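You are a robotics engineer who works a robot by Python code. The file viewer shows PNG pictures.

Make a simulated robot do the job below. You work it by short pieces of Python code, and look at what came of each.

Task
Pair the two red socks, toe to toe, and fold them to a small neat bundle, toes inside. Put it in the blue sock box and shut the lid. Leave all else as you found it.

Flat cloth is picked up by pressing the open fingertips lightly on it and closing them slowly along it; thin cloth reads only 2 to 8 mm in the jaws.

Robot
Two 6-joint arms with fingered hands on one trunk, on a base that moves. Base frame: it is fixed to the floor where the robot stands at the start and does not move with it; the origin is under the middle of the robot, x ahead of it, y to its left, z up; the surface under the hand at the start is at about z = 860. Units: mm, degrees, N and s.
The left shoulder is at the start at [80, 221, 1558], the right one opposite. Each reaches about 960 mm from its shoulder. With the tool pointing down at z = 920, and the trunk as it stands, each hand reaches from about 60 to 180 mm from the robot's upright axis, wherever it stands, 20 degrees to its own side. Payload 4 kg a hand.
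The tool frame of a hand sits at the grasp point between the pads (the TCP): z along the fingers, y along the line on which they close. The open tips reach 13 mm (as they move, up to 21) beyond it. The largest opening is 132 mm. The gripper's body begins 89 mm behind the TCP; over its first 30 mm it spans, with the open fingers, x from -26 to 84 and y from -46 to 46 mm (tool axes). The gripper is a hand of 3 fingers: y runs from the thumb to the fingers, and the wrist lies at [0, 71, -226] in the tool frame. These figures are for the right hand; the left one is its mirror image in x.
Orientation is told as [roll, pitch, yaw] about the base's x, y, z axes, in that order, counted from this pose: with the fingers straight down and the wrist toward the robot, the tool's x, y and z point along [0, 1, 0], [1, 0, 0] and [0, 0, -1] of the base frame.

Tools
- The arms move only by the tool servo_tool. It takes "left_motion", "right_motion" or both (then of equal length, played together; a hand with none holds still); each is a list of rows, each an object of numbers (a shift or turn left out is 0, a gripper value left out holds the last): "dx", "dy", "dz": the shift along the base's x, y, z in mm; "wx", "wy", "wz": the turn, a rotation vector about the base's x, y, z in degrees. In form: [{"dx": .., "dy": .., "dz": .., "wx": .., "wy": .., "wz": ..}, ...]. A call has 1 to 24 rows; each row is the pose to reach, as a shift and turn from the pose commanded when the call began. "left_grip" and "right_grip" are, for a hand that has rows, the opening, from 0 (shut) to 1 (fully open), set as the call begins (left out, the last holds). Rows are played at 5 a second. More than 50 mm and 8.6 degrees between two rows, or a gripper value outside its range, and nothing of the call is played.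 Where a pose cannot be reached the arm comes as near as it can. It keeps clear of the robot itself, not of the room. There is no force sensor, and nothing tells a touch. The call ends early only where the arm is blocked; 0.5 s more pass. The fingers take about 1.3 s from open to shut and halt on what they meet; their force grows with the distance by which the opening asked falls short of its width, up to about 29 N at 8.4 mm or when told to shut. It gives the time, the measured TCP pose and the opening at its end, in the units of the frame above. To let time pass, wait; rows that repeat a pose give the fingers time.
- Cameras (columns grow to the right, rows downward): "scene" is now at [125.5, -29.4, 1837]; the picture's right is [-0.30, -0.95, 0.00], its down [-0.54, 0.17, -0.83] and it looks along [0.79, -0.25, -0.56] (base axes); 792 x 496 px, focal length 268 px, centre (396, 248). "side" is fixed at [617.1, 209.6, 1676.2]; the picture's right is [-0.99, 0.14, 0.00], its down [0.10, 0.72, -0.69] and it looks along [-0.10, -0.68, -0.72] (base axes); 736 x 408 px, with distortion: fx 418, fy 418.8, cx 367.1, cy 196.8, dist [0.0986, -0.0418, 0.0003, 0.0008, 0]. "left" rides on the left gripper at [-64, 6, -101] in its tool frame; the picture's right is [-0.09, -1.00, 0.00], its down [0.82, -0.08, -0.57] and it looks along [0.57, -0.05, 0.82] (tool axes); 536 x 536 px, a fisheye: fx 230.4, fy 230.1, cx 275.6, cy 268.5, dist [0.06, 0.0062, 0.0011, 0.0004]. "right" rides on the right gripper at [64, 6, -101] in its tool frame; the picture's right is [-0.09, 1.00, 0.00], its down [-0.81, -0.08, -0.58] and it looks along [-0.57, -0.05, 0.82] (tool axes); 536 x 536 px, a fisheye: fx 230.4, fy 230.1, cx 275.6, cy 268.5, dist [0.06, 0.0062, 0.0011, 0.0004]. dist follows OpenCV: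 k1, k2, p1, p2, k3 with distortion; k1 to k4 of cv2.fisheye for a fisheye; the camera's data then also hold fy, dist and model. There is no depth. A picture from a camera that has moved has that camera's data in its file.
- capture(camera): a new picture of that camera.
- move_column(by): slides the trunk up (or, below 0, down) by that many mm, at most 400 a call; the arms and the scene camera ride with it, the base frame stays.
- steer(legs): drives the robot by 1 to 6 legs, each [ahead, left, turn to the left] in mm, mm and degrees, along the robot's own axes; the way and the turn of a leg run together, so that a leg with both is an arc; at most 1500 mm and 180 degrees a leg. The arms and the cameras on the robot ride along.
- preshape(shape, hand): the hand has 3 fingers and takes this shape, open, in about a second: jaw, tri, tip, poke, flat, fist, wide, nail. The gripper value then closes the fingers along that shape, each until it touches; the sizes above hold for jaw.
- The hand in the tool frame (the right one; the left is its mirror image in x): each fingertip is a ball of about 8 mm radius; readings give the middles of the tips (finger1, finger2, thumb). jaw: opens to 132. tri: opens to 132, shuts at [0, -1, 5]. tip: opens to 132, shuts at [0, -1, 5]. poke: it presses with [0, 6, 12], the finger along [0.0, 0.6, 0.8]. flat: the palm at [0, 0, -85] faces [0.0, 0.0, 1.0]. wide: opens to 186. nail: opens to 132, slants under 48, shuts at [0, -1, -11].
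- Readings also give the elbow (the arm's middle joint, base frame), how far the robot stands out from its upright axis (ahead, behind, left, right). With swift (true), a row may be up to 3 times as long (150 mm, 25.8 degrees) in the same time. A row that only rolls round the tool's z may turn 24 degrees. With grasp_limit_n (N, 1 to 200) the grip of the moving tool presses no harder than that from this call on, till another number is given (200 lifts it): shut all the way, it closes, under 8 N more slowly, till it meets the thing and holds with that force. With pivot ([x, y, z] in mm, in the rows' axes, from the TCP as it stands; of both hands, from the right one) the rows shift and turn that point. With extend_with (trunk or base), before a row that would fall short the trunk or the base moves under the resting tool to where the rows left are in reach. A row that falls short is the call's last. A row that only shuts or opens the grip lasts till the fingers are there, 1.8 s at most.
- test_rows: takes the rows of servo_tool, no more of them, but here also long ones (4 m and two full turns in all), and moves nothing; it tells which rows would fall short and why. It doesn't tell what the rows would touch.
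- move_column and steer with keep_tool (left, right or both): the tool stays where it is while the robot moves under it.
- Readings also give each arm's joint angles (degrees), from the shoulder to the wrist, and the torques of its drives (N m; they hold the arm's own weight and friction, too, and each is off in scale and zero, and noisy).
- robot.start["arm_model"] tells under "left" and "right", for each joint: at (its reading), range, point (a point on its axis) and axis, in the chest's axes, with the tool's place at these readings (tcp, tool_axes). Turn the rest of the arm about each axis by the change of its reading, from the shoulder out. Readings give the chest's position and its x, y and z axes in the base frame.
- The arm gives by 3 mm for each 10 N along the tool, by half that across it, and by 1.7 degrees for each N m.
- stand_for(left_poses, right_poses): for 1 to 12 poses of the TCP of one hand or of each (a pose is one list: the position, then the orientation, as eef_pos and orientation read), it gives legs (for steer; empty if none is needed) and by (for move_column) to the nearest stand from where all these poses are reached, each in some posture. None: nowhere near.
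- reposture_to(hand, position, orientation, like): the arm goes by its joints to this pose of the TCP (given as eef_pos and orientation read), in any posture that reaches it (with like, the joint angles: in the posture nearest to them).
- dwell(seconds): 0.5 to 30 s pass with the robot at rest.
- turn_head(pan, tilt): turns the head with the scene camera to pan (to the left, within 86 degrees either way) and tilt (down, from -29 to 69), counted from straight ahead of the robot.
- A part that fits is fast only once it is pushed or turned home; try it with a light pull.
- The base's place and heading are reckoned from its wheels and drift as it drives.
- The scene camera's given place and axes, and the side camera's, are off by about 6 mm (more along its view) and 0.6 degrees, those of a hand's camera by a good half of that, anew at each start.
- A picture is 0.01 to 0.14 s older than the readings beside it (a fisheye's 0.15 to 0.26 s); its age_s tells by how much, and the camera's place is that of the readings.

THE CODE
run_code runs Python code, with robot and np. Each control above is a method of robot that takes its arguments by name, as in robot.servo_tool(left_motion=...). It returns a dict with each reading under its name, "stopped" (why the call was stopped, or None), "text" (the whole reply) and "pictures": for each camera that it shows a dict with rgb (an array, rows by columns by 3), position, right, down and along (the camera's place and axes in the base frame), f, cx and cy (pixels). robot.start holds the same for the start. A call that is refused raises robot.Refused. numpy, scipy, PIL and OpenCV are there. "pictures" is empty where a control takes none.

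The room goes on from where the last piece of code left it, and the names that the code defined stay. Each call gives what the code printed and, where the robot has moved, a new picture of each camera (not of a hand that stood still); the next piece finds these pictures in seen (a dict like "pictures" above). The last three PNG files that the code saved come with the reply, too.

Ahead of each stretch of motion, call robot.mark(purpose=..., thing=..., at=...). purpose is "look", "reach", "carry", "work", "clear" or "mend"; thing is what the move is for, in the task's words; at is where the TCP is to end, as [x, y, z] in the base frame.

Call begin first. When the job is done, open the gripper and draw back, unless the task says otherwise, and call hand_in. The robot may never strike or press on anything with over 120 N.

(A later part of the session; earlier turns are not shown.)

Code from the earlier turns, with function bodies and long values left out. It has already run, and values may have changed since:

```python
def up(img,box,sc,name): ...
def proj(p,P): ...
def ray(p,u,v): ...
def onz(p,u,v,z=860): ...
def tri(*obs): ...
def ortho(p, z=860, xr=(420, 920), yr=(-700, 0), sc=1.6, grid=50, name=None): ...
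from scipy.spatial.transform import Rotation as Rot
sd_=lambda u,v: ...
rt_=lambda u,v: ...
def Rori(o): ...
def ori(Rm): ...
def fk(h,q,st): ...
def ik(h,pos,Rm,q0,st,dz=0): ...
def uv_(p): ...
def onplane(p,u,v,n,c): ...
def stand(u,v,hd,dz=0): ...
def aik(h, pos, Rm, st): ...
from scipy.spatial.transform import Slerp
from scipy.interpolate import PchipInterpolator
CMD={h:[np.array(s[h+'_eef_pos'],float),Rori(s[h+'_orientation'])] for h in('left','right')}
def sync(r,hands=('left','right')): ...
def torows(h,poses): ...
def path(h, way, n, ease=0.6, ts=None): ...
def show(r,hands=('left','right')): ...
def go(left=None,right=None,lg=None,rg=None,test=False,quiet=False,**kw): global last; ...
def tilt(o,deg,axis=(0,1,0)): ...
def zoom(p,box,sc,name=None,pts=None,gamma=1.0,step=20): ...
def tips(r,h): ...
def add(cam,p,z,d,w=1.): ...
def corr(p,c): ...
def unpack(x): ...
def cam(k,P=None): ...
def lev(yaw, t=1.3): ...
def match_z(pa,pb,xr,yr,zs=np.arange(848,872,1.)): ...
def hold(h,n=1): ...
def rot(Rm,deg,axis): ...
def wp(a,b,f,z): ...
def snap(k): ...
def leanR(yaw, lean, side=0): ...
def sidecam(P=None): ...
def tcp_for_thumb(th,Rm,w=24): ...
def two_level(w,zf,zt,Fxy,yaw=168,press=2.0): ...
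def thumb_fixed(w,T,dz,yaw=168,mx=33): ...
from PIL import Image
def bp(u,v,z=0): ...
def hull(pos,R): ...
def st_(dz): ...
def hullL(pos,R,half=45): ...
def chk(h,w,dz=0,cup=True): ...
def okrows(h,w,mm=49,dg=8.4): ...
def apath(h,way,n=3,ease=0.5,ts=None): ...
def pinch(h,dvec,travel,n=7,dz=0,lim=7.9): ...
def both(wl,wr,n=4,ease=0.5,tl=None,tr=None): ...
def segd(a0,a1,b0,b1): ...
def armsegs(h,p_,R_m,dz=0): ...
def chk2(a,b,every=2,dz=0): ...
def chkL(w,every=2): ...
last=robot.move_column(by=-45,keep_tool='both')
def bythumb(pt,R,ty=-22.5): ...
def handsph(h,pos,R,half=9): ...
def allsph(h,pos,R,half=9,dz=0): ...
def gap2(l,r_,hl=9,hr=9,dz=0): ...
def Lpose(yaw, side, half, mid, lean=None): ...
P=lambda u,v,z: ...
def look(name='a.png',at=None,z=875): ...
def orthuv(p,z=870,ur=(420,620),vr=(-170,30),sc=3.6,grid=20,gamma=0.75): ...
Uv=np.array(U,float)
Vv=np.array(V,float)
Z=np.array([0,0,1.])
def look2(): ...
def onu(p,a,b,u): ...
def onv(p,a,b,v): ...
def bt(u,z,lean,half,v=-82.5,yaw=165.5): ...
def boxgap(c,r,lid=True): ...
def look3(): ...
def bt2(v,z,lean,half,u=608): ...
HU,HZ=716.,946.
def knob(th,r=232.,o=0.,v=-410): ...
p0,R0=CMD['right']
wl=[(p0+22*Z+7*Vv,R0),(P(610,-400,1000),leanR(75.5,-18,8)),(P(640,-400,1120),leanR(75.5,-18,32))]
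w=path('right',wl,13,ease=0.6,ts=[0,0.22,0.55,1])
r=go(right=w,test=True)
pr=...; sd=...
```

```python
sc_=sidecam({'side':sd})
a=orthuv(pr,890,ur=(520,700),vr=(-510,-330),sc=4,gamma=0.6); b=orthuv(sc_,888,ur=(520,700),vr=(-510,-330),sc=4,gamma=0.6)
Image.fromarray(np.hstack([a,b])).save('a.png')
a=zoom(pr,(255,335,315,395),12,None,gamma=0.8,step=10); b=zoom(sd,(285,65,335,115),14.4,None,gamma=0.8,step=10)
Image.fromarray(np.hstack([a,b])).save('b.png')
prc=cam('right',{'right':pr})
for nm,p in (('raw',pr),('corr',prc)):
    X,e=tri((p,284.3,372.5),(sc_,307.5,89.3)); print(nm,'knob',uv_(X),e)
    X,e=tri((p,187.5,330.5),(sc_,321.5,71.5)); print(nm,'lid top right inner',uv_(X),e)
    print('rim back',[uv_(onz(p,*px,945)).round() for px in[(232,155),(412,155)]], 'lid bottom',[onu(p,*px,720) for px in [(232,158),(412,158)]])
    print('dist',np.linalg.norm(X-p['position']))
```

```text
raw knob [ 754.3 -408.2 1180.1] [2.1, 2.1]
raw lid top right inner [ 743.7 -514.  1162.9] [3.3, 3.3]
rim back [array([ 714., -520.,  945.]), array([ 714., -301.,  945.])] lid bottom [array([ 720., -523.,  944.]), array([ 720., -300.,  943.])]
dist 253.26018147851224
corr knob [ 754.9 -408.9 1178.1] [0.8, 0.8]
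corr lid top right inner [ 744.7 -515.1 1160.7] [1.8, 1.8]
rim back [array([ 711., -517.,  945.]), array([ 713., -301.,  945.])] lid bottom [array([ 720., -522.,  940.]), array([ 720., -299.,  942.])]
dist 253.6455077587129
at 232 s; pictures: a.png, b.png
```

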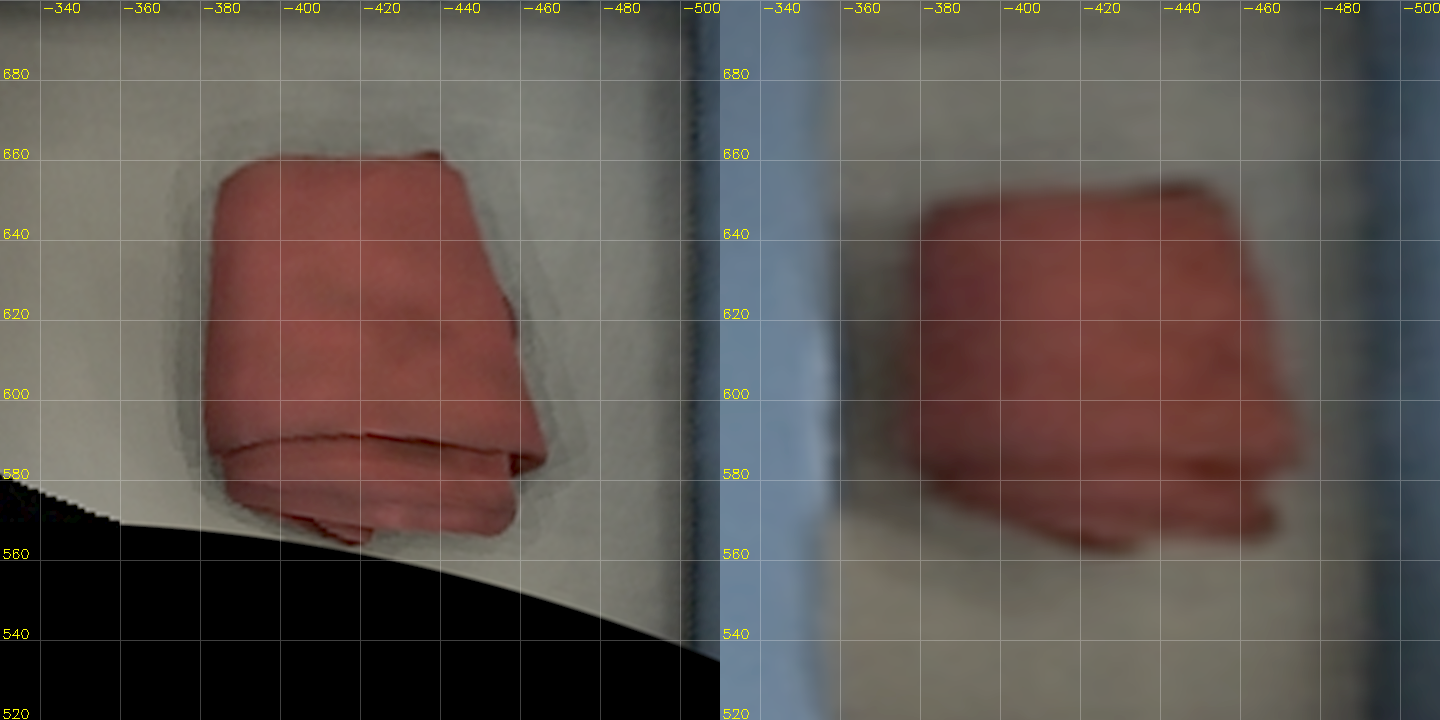

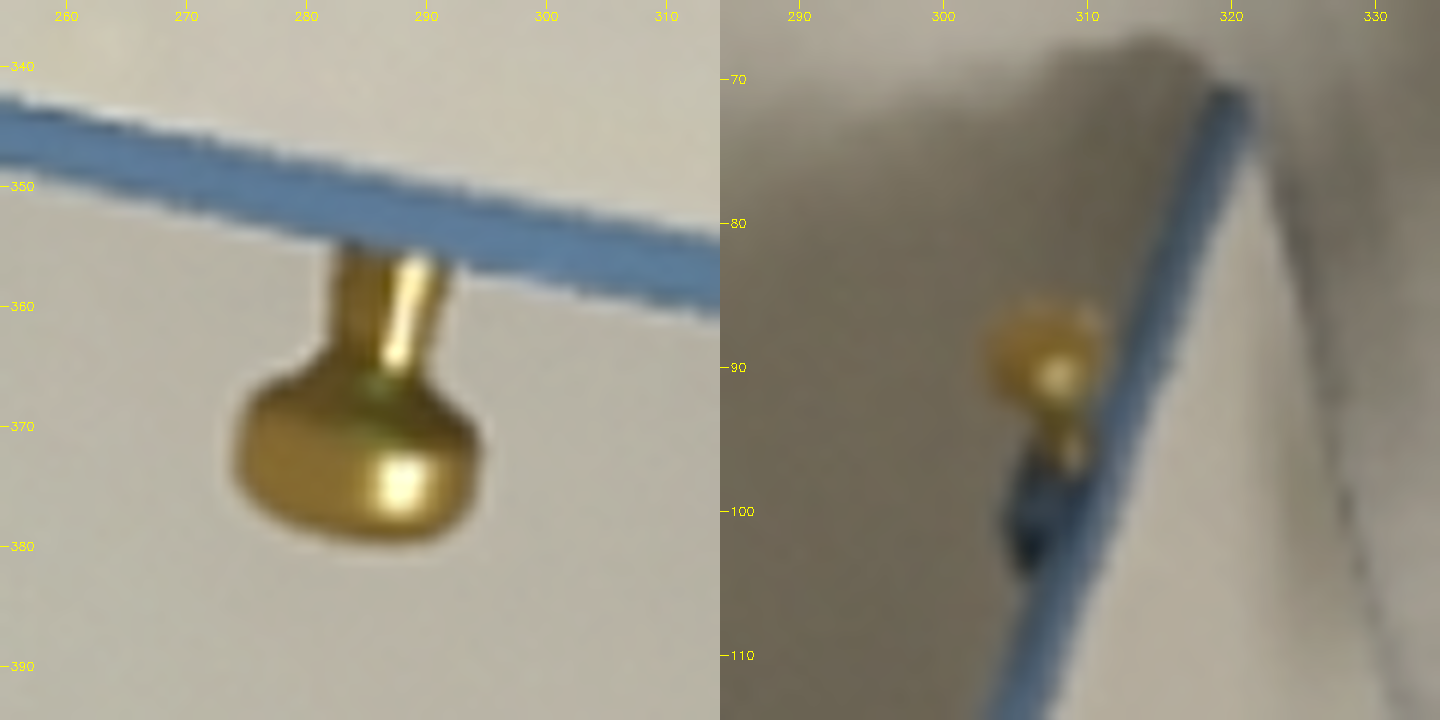

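```python
HU,HZ,KV=717.,945.,-409.
K0=np.array([755.,1179.]); TH0=97.
def lidframe(th):
    t=np.radians(th); s=-Uv*np.cos(t)+Z*np.sin(t); n=Uv*np.sin(t)+Z*np.cos(t); return s,n
s0,n0=lidframe(TH0); d0=(K0[0]-HU)*Uv+(K0[1]-HZ)*Z; KR,KO=d0@s0,d0@n0; print(KR,KO)
def knob(th):
    s,n=lidframe(th); return P(HU,KV,HZ)+KR*s+KO*n
def Rk(th,rho,beta):
    s,n=lidframe(th); r=np.radians(rho)
    y=Vv*np.cos(r)-n*np.sin(r); y/=np.linalg.norm(y); z=-s/np.linalg.norm(s); x=np.cross(y,z); x/=np.linalg.norm(x); y=np.cross(z,x)
    return np.c_[x,y,z]@Rot.from_euler('y',-beta,degrees=True).as_matrix()
print(np.round(Rk(90,0,20)-leanR(75.5,0,20),2))
for dz in (0,55):
  for rho in (25,40,55):
    print('dz',dz,'rho',rho)
    for th,be in [(97,20),(80,0),(60,-20),(40,-38),(20,-48),(0,-52)]:
        R_=Rk(th,rho,be); p_=knob(th)
        try:
            q,D,pts=aik('right',p_,R_,st_(dz)); print('  ',th,be,q.round(),round(D),'elbow',(pts[3]-np.array(last['chest position'])).round(),'wrist',uv_(pts[5]).round())
        except Exception as e: print('  ',th,'fail')
```

```text
236.88683453346496 9.199327405565755
[[ 0.  0.  0.]
 [ 0. -0. -0.]
 [-0.  0.  0.]]
dz 0 rho 25
   97 20 [  31.   17.    0.  119.  -20. -101. -136.] 429 elbow [ 201. -291. -348.] wrist [ 682. -377. 1402.]
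   80 0 [  28.    7.    0.  132.  -29. -101. -141.] 363 elbow [ 152. -258. -367.] wrist [ 616. -345. 1397.]
   60 -20 [  25.  -10.    0.  142.  -38.  -92. -136.] 305 elbow [  53. -208. -376.] wrist [ 535. -312. 1358.]
   40 -38 [  21.  -29.    0.  143.  -49.  -79. -118.] 299 elbow [ -60. -167. -347.] wrist [ 467. -286. 1292.]
   20 -48 [ 19. -44.   0. 135. -63. -63. -84.] 347 elbow [-145. -145. -296.] wrist [ 398. -274. 1201.]
   0 -52 [ 18. -47.   0. 115. -86. -54. -39.] 448 elbow [-161. -142. -282.] wrist [ 341. -270. 1086.]
dz 0 rho 40
   97 20 [  34.   17.    0.  119.   -8.  -99. -147.] 432 elbow [ 199. -301. -347.] wrist [ 677. -404. 1402.]
   80 0 [  31.    5.    0.  134.  -19.  -95. -152.] 353 elbow [ 139. -255. -369.] wrist [ 601. -354. 1394.]
   60 -20 [  25.  -15.    0.  144.  -35.  -80. -145.] 293 elbow [  21. -193. -371.] wrist [ 512. -305. 1345.]
   40 -38 [  15.  -35.    0.  142.  -59.  -69. -115.] 308 elbow [-100. -175. -330.] wrist [ 444. -265. 1265.]
   20 -48 [  4. -45.   0. 129. -80. -72. -74.] 379 elbow [-161. -206. -292.] wrist [ 384. -247. 1164.]
   0 -52 [-11. -44.   0. 107. -88. -87. -35.] 489 elbow [-149. -265. -298.] wrist [ 342. -241. 1045.]
dz 0 rho 55
   97 20 [  38.   18.    0.  116.    5.  -98. -159.] 444 elbow [ 201. -313. -343.] wrist [ 680. -431. 1402.]
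   80 0 [  34.    4.    0.  135.   -8.  -91. -165.] 346 elbow [ 130. -254. -371.] wrist [ 589. -368. 1392.]
   60 -20 [  26.  -21.    0.  146.  -29.  -67. -156.] 285 elbow [ -12. -177. -364.] wrist [ 489. -305. 1332.]
   40 -38 [  10.  -40.    0.  139.  -71.  -59. -111.] 323 elbow [-133. -185. -311.] wrist [ 419. -255. 1235.]
   20 -48 [ -9. -45.   0. 122. -93. -81. -70.] 418 elbow [-157. -257. -293.] wrist [ 369. -232. 1122.]
   0 -52 [ -24.  -38.    0.   96.  -93. -104.  -38.] 537 elbow [-106. -304. -318.] wrist [ 342. -224.  998.]
dz 55 rho 25
   97 20 [  31.   12.    0.  115.  -20.  -93. -132.] 448 elbow [ 174. -276. -304.] wrist [ 682. -377. 1402.]
   80 0 [  28.    1.    0.  127.  -28.  -92. -136.] 387 elbow [ 119. -241. -318.] wrist [ 616. -344. 1397.]
   60 -20 [  25.  -15.    0.  136.  -38.  -83. -129.] 339 elbow [  22. -193. -317.] wrist [ 535. -312. 1358.]
   40 -38 [  21.  -31.    0.  135.  -51.  -72. -109.] 344 elbow [ -74. -162. -285.] wrist [ 467. -286. 1292.]
   20 -48 [ 19. -43.   0. 125. -67. -60. -75.] 400 elbow [-137. -148. -247.] wrist [ 398. -274. 1201.]
   0 -52 [ 18. -43.   0. 104. -91. -54. -30.] 503 elbow [-140. -149. -245.] wrist [ 341. -270. 1085.]
dz 55 rho 40
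   97 20 [  34.   12.    0.  115.   -8.  -90. -146.] 452 elbow [ 173. -284. -303.] wrist [ 677. -404. 1402.]
   80 0 [  31.   -1.    0.  129.  -19.  -85. -149.] 377 elbow [ 106. -236. -320.] wrist [ 601. -354. 1394.]
   60 -20 [  25.  -20.    0.  138.  -36.  -70. -138.] 331 elbow [  -8. -181. -310.] wrist [ 512. -305. 1345.]
   40 -38 [  15.  -36.    0.  133.  -63.  -64. -106.] 356 elbow [-106. -173. -271.] wrist [ 445. -265. 1265.]
   20 -48 [  4. -43.   0. 119. -83. -71. -66.] 432 elbow [-148. -207. -247.] wrist [ 384. -247. 1164.]
   0 -52 [-11. -39.   0.  94. -89. -86. -28.] 544 elbow [-123. -259. -262.] wrist [ 342. -241. 1045.]
dz 55 rho 55
   97 20 [  38.   14.    0.  112.    5.  -89. -160.] 463 elbow [ 177. -295. -300.] wrist [ 680. -431. 1402.]
   80 0 [  34.   -2.    0.  130.   -8.  -81. -164.] 372 elbow [  98. -233. -321.] wrist [ 589. -368. 1392.]
   60 -20 [  26.  -25.    0.  139.  -32.  -57. -149.] 326 elbow [ -36. -165. -300.] wrist [ 489. -305. 1332.]
   40 -38 [  10.  -40.    0.  130.  -77.  -56. -101.] 374 elbow [-131. -185. -257.] wrist [ 419. -255. 1235.]
   20 -48 [ -9. -41.   0. 111. -94. -81. -63.] 471 elbow [-139. -254. -252.] wrist [ 369. -232. 1122.]
   0 -52 [ -24.  -32.    0.   82.  -91. -105.  -30.] 591 elbow [ -76. -290. -282.] wrist [ 342. -224.  998.]
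at 232 s; pictures: none, as the robot has not moved
```

```python
def sched(rho,bs):
    f=PchipInterpolator([0,20,40,60,80,97],bs[::-1])
    def pose(th):
        R_=Rk(th,rho,float(f(np.clip(th,0,97)))); return (knob(th)-R_@np.array([0,2.0,4.5]),R_)
    return pose
for rho,bs in [(45,[12,-8,-35,-45,-48,-48]),(50,[12,-12,-38,-45,-46,-46]),(40,[12,-12,-38,-45,-46,-46])]:
    pose=sched(rho,bs); print(rho,bs)
    ths=[97,88,80,70,60,50,40,30,20,10,0]
    for th in ths[::2]:
        c,r,q,D=allsph('right',*pose(th),18,0); pts=aik('right',*pose(th),st_(0))[2]
        print('  ',th,q.round(),round(D),'elbow',(pts[3]-np.array(last['chest position'])).round(),'wall %.0f'%((c@Vv-r).min()+528))
    p0_,R0_=pose(97)
    r=robot.test_rows(right_motion=torows('right',[(P(680,-400,1225),R0_),(p0_+35*Z,R0_)]+[pose(t) for t in ths])); print(r['text'][:400])
```

```text
45 [12, -8, -35, -45, -48, -48]
   97 [  32.   20.    0.  115.  -11. -102. -155.] 448 elbow [ 219. -306. -337.] wall 29
   80 [  27.    8.    0.  132.  -25.  -97. -160.] 364 elbow [ 156. -258. -366.] wall 58
   60 [  15.  -10.    0.  139.  -50.  -87. -151.] 324 elbow [  51. -212. -376.] wall 77
   40 [   8.  -32.    0.  139.  -66.  -76. -118.] 321 elbow [ -87. -198. -339.] wall 81
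   20 [ -2. -45.   0. 127. -84. -76. -73.] 387 elbow [-163. -229. -290.] wall 82
   0 [-20. -43.   0. 103. -90. -95. -32.] 506 elbow [-139. -300. -298.] wall 69
every row is in reach
right fingertips at the last pose, as now bent (base frame): [[358.0, -501.0, 925.0], [378.0, -495.0, 936.0], [355.0, -545.0, 981.0]]
50 [12, -12, -38, -45, -46, -46]
   97 [  33.   21.    0.  115.   -7. -101. -159.] 449 elbow [ 218. -309. -337.] wall 24
   80 [  25.    8.    0.  131.  -26.  -96. -165.] 367 elbow [ 157. -256. -366.] wall 62
   60 [  13.  -11.    0.  138.  -53.  -85. -153.] 329 elbow [  43. -212. -375.] wall 84
   40 [   6.  -34.    0.  139.  -70.  -73. -117.] 326 elbow [ -99. -203. -333.] wall 87
   20 [ -5. -47.   0. 125. -90. -77. -69.] 399 elbow [-168. -243. -286.] wall 87
   0 [ -26.  -42.    0.   99.  -92. -101.  -31.] 524 elbow [-123. -319. -303.] wall 54
every row is in reach
right fingertips at the last pose, as now bent (base frame): [[357.0, -504.0, 923.0], [377.0, -496.0, 934.0], [356.0, -543.0, 983.0]]
40 [12, -12, -38, -45, -46, -46]
   97 [  31.   20.    0.  116.  -15. -102. -151.] 447 elbow [ 220. -304. -338.] wall 34
   80 [  25.   10.    0.  129.  -32. -101. -157.] 378 elbow [ 170. -260. -362.] wall 62
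   60 [  15.   -6.    0.  136.  -53.  -93. -151.] 339 elbow [  74. -218. -376.] wall 73
   40 [  10.  -30.    0.  140.  -63.  -79. -120.] 317 elbow [ -74. -193. -344.] wall 75
   20 [  4. -47.   0. 130. -81. -69. -72.] 374 elbow [-169. -203. -285.] wall 76
   0 [-12. -46.   0. 106. -92. -85. -28.] 495 elbow [-159. -271. -289.] wall 76
every row is in reach
right fingertips at the last pose, as now bent (base frame): [[359.0, -499.0, 926.0], [378.0, -493.0, 939.0], [354.0, -547.0, 978.0]]
at 232 s; pictures: scene, side
```

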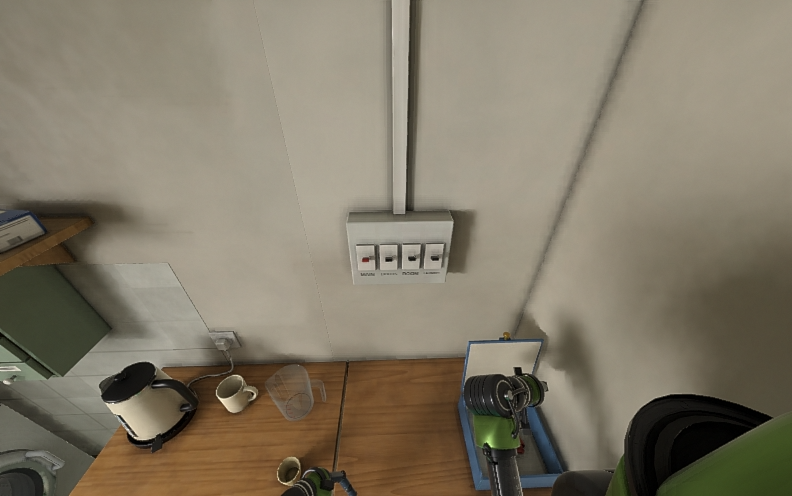

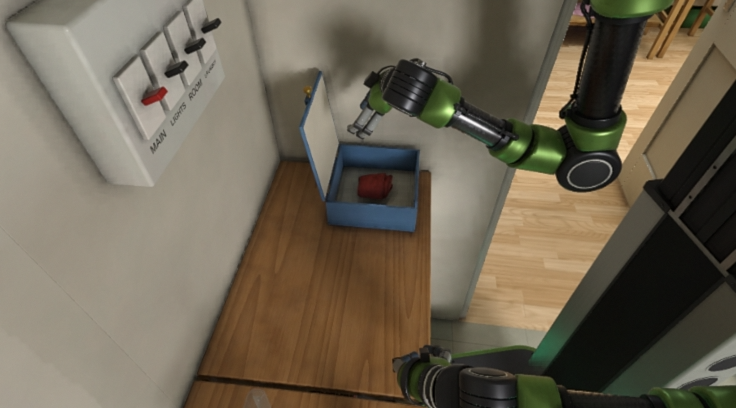

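```python
pose=sched(40,[12,-12,-38,-45,-46,-46])
pK,RK=pose(97)
pre=pK-RK@np.array([0,0,32.])
robot.mark(purpose='reach',thing='lid of the blue sock box, its knob',at=list(map(float,pK.round())))
Rm_=Slerp([0,1],Rot.from_matrix(np.array([CMD['right'][1],RK])))([0.45,0.85]).as_matrix()
w=path('right',[(P(662,-402,1180),Rm_[0]),(P(712,-408,1218),Rm_[1]),(pre,RK)],11,ease=0.6); print(okrows('right',w))
def lidgap(c,r,th=97):
    s,n=lidframe(th); d=c-P(HU,KV,HZ); a=d@s; b=d@n; v=d@Vv
    g=np.sqrt(np.maximum(0,np.maximum(-a,a-219))**2+np.maximum(0,np.maximum(-b,b-9))**2+np.maximum(0,np.abs(v)-109)**2)-r
    k=np.linalg.norm(c-knob(th),axis=1)-r-10
    return 'lid %.0f knob %.0f wall %.0f'%(g.min(),k.min(),(c@Vv-r).min()+528)
for p_,R_m in w[::2]:
    c,r,q,D=allsph('right',p_,R_m,35,0); print(uv_(p_).round(),q.round(),lidgap(c,r))
r=go(right=w,test=True)
if 'every row is in reach' in r['text']:
    go(right=w)
    pr2=snap('right'); sd=snap('side')
    zoom(pr2,(170,140,370,340),5,'a.png',gamma=0.8,pts=[knob(97)],step=10);
```

```text
True
[ 641. -400. 1128.] [ 16. -16.   0. 136. -56. -88. -91.] lid 72 knob 102 wall 66
[ 647. -401. 1152.] [  20.  -12.    0.  139.  -47.  -89. -107.] lid 73 knob 92 wall 61
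[ 661. -402. 1179.] [  25.   -3.    0.  140.  -36.  -94. -125.] lid 67 knob 70 wall 56
[ 684. -404. 1207.] [  29.    8.    0.  136.  -26. -103. -141.] lid 53 knob 48 wall 53
[ 717. -409. 1218.] [  31.   17.    0.  127.  -19. -108. -149.] lid 43 knob 29 wall 46
[ 755. -415. 1215.] [  32.   24.    0.  117.  -15. -107. -153.] lid 43 knob 29 wall 30
every row is in reach
right fingertips at the last pose, as now bent (base frame): [[601.0, -568.0, 1211.0], [623.0, -558.0, 1213.0], [642.0, -627.0, 1208.0]]
t 234.8 stopped None
right [ 626.6 -595.7 1214.9] [ -6.8  -4.3 115.2] w 53.5 | cmd [ 626.8 -591.2 1215. ] [ -6.6  -4.5 115.3]
   tips [[12.3, 34.8, 4.6], [-12.5, 33.5, 4.9], [-0.5, -36.0, 4.6]] q [32.6, 23.6, 0.0, 118.1, -14.4, -107.3, -153.2] tq [0.28, 14.06, -1.02, 5.98, -0.12, 0.22, 0.19]
at 235 s; pictures: scene, right, side, a.png
```

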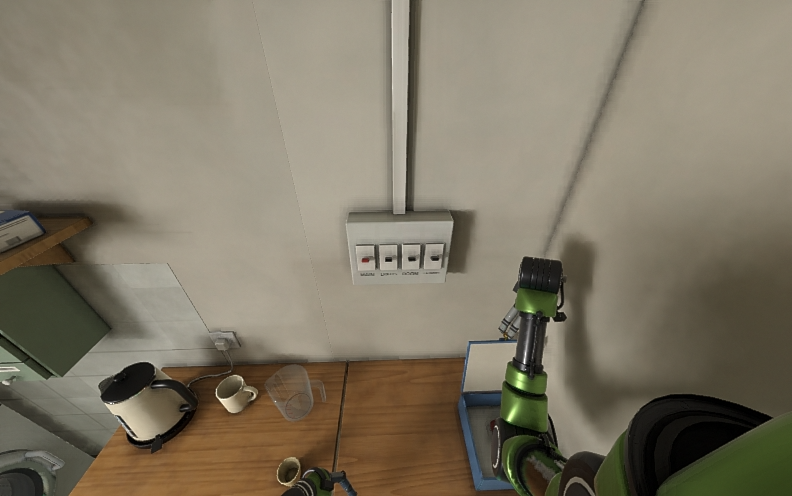

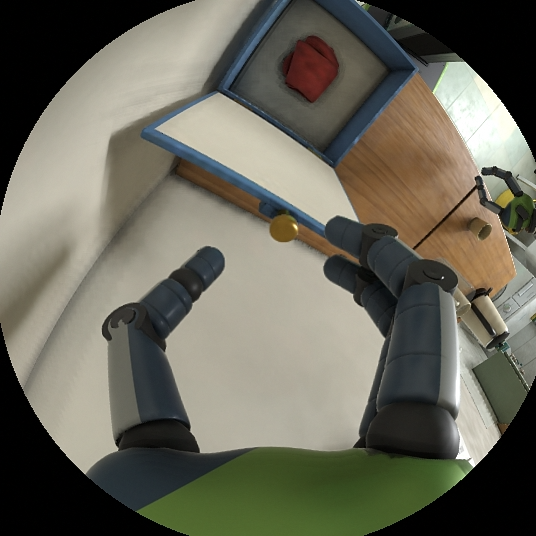

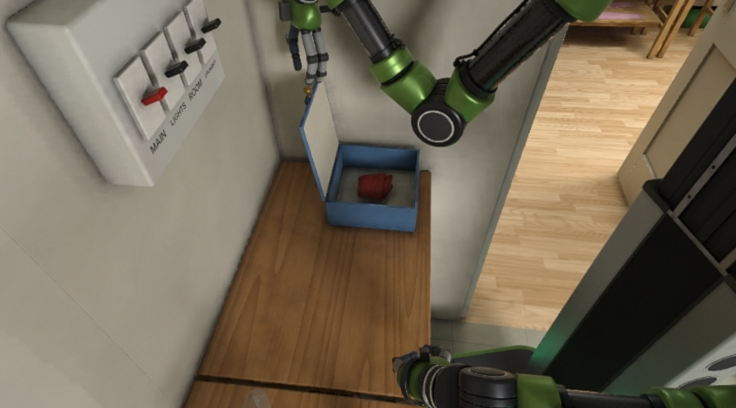

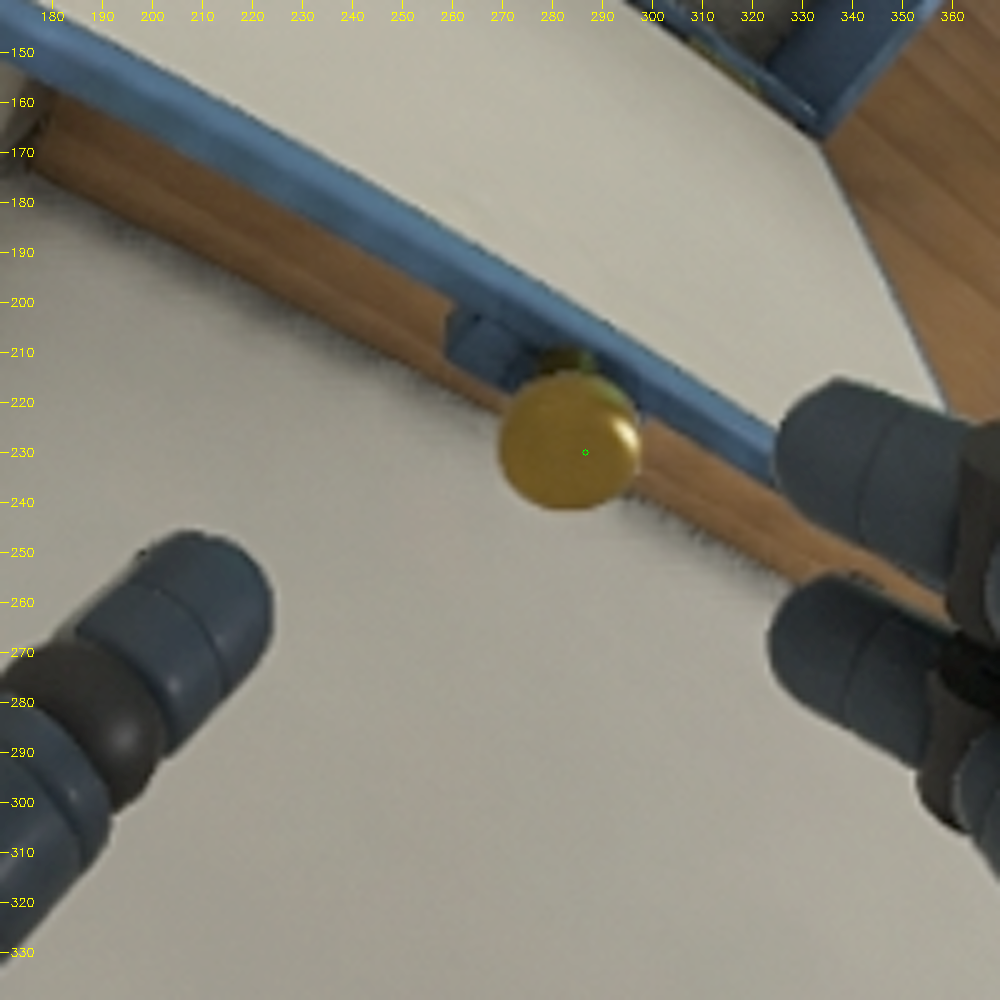

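```python
pr2c=cam('right',{'right':pr2})
for nm,(a,b) in (('raw',(pr,pr2)),('corr',(prc,pr2c))):
    X,e=tri((a,284.3,372.3),(b,283.3,227.5)); print(nm,'knob',uv_(X),e,'d',np.linalg.norm(X-b['position']))
    X,e=tri((a,187.5,330.5),(b,144,129)); print('  top right inner',uv_(X),e)
    X,e=tri((a,232,157),(b,218,91)); print('  hinge right',uv_(X),e)
    X,e=tri((a,412,157),(b,334,168)); print('  hinge left',uv_(X),e)
    print('  front rim corners',[uv_(onz(b,*px,945)) for px in [(417,69)]])
T=tips(last,'right'); print(proj(pr2,T).round(1),proj(pr2c,T).round(1))
zoom(pr2,(120,0,440,200),3.3,'a.png',gamma=0.8,step=10);
```

```text
raw knob [ 754.3 -411.  1180.9] [1.7, 1.7] d 150.37563517228142
  top right inner [ 744.6 -517.3 1165.4] [0.1, 0.1]
  hinge right [ 715.2 -516.9  948.7] [2.3, 2.3]
  hinge left [ 716.5 -301.6  945.3] [0.9, 0.9]
  front rim corners [array([ 502.3, -303.6,  945. ])]
corr knob [ 753.4 -410.2 1177.9] [1.2, 1.2] d 150.87608399049097
  top right inner [ 744.1 -516.4 1162.1] [0.3, 0.3]
  hinge right [ 713.1 -515.5  947.4] [1.2, 1.2]
  hinge left [ 714.  -302.3  946.5] [1.4, 1.4]
  front rim corners [array([ 500.3, -303.2,  945. ])]
[[342.9 228.6]
 [337.7 267.8]
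 [213.  260. ]] [[341.6 230.7]
 [336.6 270.4]
 [210.1 262.9]]
at 235 s; pictures: a.png
```

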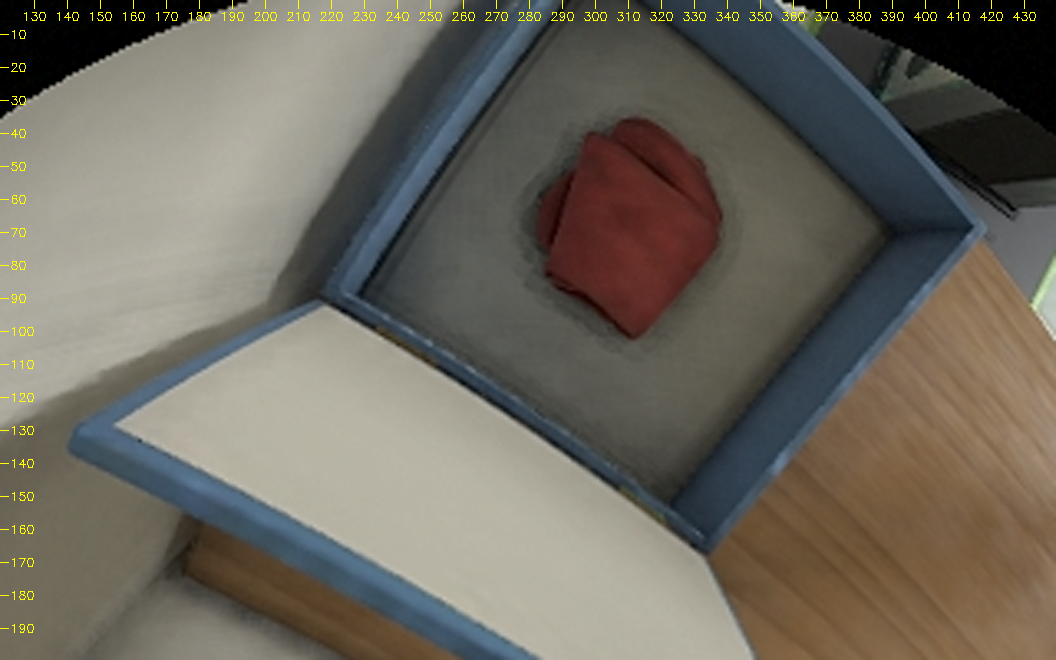

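```python
HU,HZ,KV=715.5,946.5,-410.3; K0=np.array([753.8,1179.]); TH0=97.5
s0,n0=lidframe(TH0); d0=(K0[0]-HU)*Uv+(K0[1]-HZ)*Z; KR,KO=d0@s0,d0@n0; print(KR,KO)
pose0=sched(40,[12,-12,-38,-45,-46,-46])
def pose(th):
    p_,R_=pose0(th); return (p_+3.8*Vv-0.6*Uv+Z*1.2*(1-th/97.5),R_)
pK,RK=pose(TH0)
w=path('right',[(pK,RK)],4,ease=0.6)
go(right=w,rg=0.3,quiet=True)
print([uv_(t).round(1) for t in tips(last,'right')])
go(right=hold('right',1),rg=0,grasp_limit_n=7.9)
print([uv_(t).round(1) for t in tips(last,'right')])
pr3=snap('right'); zoom(pr3,(170,140,370,340),5,'a.png',gamma=0.8,step=10);
```

```text
235.5100834314389 7.6249984994548905
[array([ 729.1, -400.5, 1178.2]), array([ 747. , -385.8, 1180.4]), array([ 772.8, -435.6, 1174.5])]
t 238.9 stopped None
right [ 627.5 -588.8 1182. ] [ -6.3  -5.  115.3] w 8.9 | cmd [ 628.  -584.5 1183.3] [ -6.2  -4.8 115.3]
   tips [[12.1, 13.2, 5.1], [-12.4, 14.6, 6.3], [-0.1, -12.1, 4.4]] q [31.7, 20.1, 0.0, 116.6, -14.7, -103.3, -151.7] tq [-0.15, 13.82, -1.29, 7.07, 0.28, 0.18, 0.22]
[array([ 737.4, -409.7, 1176.8]), array([ 755.4, -393.1, 1178.4]), array([ 762.9, -421.5, 1176.6])]
at 239 s; pictures: scene, right, side, a.png
```

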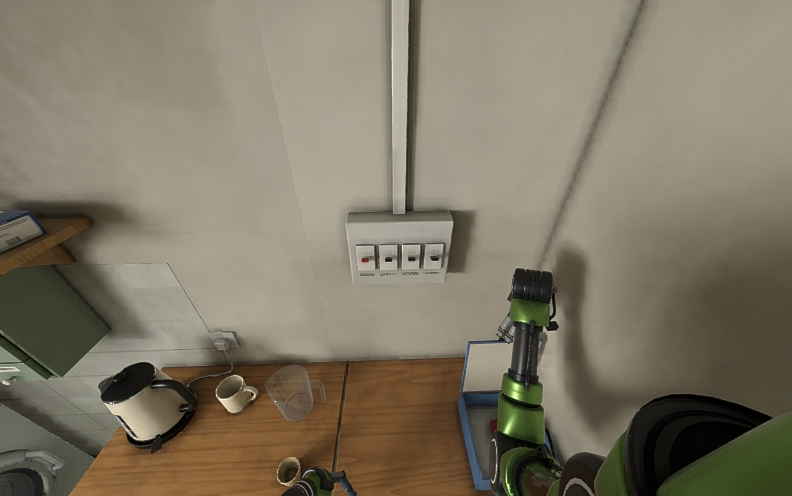

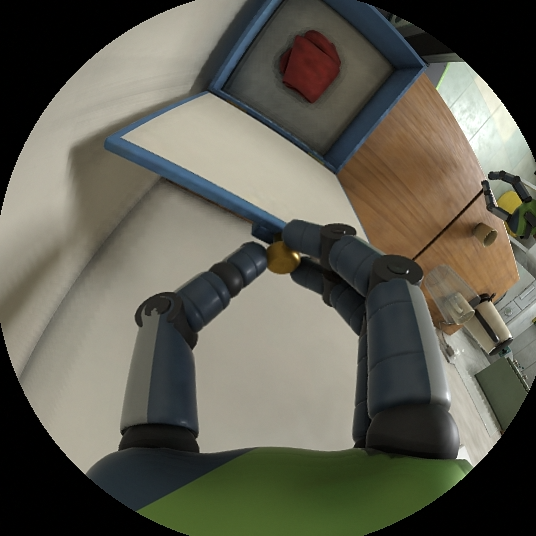

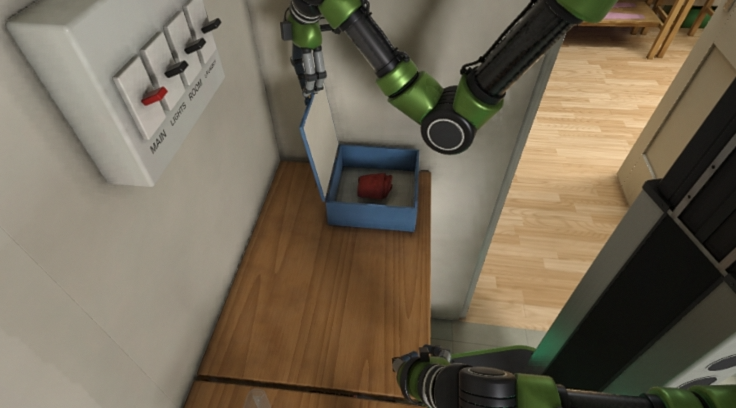

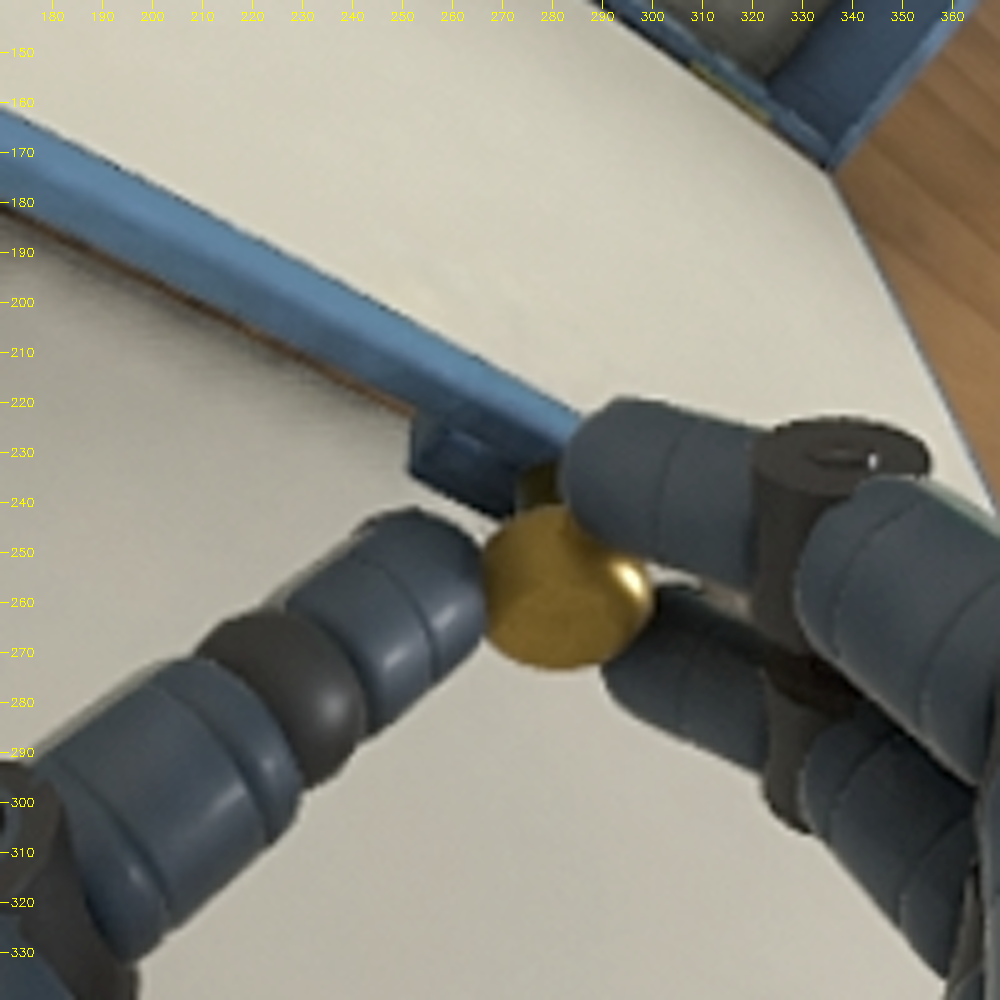

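```python
n=24; t=np.arange(1,n+1)/n; t=0.3*t+0.7*(3*t*t-2*t**3)
w=[pose(TH0+(2.0-TH0)*x) for x in t]; print(okrows('right',w))
r=go(right=w,test=True)
if 'every row is in reach' in r['text'] and okrows('right',w):
    robot.mark(purpose='work',thing='lid of the blue sock box, shutting it',at=list(map(float,pose(0)[0].round())))
    go(right=w,rg=0,grasp_limit_n=10)
    print([uv_(t).round(1) for t in tips(last,'right')], uv_(knob(2)))
    pr4=snap('right'); sd=snap('side'); psn=snap('scene')
    zoom(pr4,(140,130,400,370),4,'a.png',gamma=0.8,step=10)
    zoom(sd,(300,110,460,245),6,'b.png',gamma=0.7,step=10);
```

```text
True
every row is in reach
right fingertips at the last pose, as now bent (base frame): [[355.0, -512.0, 949.0], [375.0, -505.0, 960.0], [360.0, -527.0, 972.0]]
t 244.3 stopped None
right [ 358.7 -516.1  968.7] [-41.4  40.2  77.4] w 8.2 | cmd [ 360.  -512.4  967.4] [-41.4  40.   77.2]
   tips [[12.1, 11.1, 4.1], [-12.2, 13.8, 5.0], [-0.3, -8.2, 3.7]] q [-13.2, -47.5, 0.0, 109.2, -90.7, -85.7, -31.3] tq [-0.21, -5.47, -1.24, 6.77, -0.91, -0.35, 0.29]
[array([ 470.1, -408.7,  953.1]), array([ 488.5, -396.1,  963.1]), array([ 479.4, -417.7,  972. ])] [ 480.4 -410.3  962.3]
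at 244 s; pictures: scene, right, side, a.png, b.png
```

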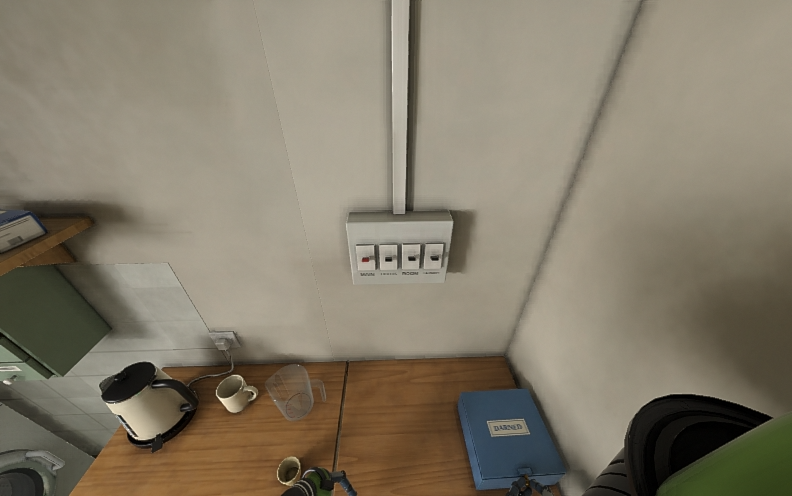

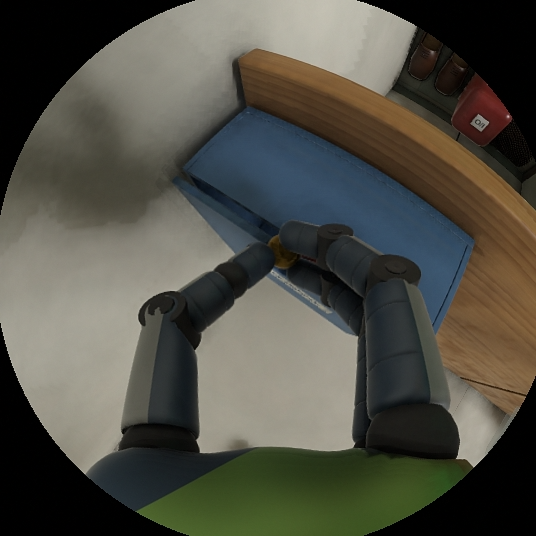

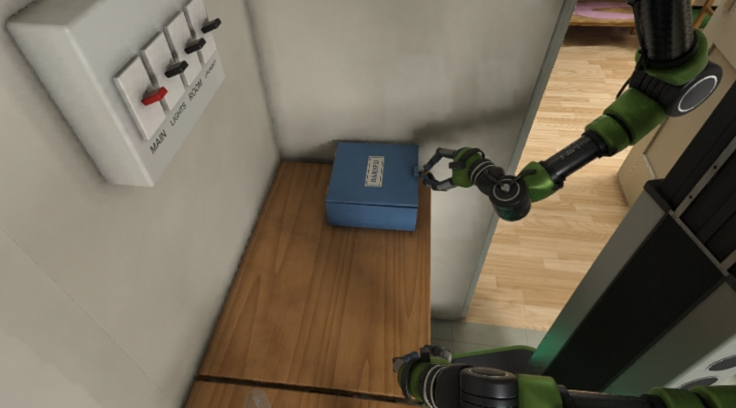

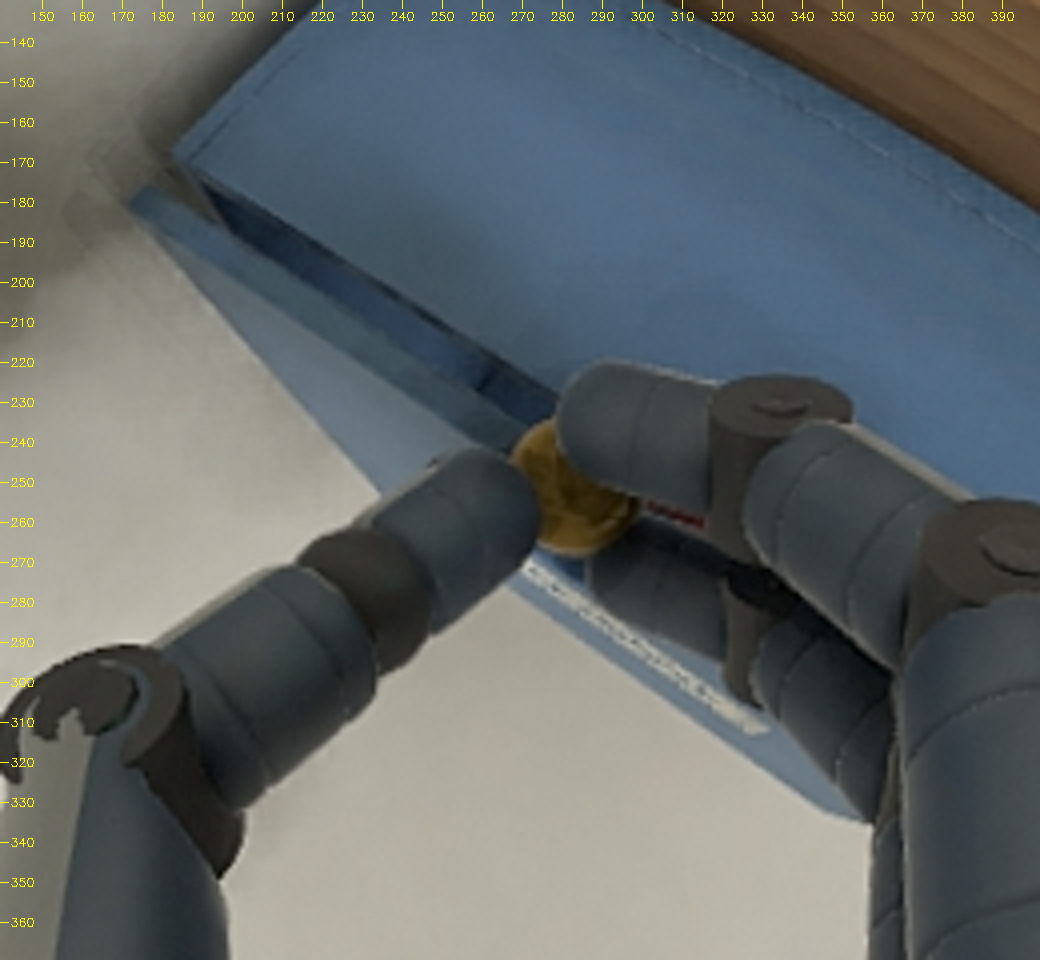

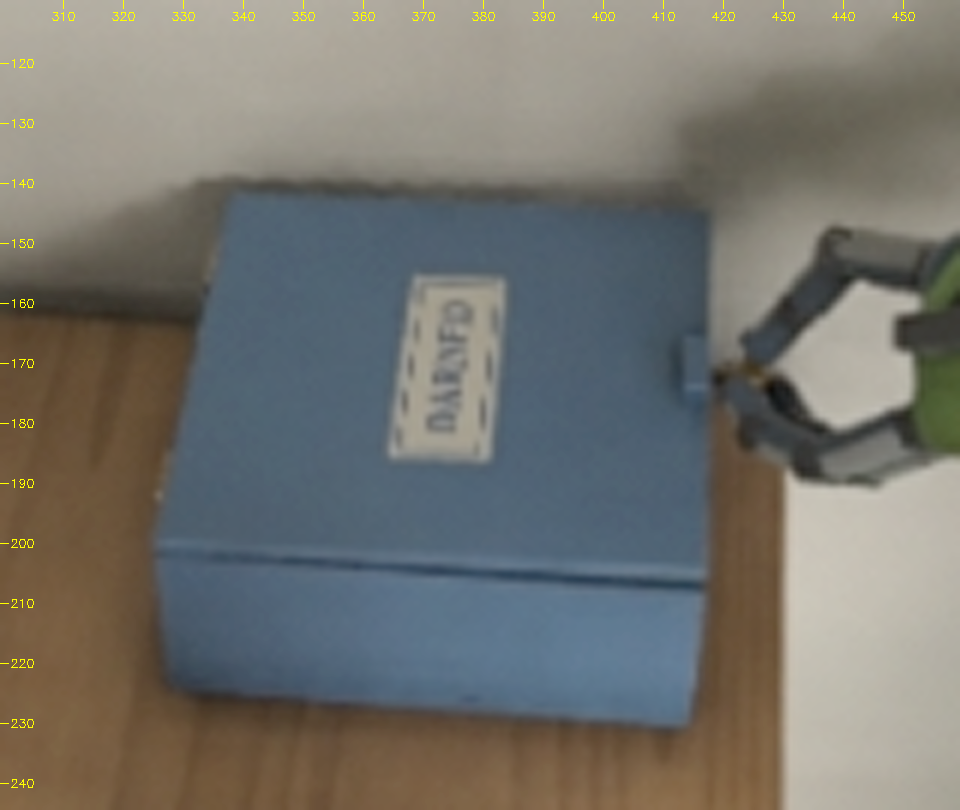

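```python
p0,R0=CMD['right']
w=path('right',[(p0-9.5*Z,R0)],3,ease=0.6)
go(right=w)
pr4=snap('right'); sd=snap('side')
zoom(pr4,(140,130,400,370),4,'a.png',gamma=0.8,step=10)
zoom(sd,(300,110,460,245),6,'b.png',gamma=0.7,step=10);
```

```text
t 245.3 stopped None
right [ 357.3 -515.   960.5] [-41.7  40.2  77.2] w 8.3 | cmd [ 360.  -512.4  957.9] [-41.4  40.   77.2]
   tips [[11.0, 9.8, 4.1], [-11.5, 11.9, 4.4], [-0.1, -8.8, 3.5]] q [-13.6, -46.6, 0.0, 107.4, -90.6, -86.2, -30.3] tq [-0.15, -5.17, -1.44, 4.51, 0.15, 0.57, 0.23]
at 245 s; pictures: scene, right, side, a.png, b.png
```

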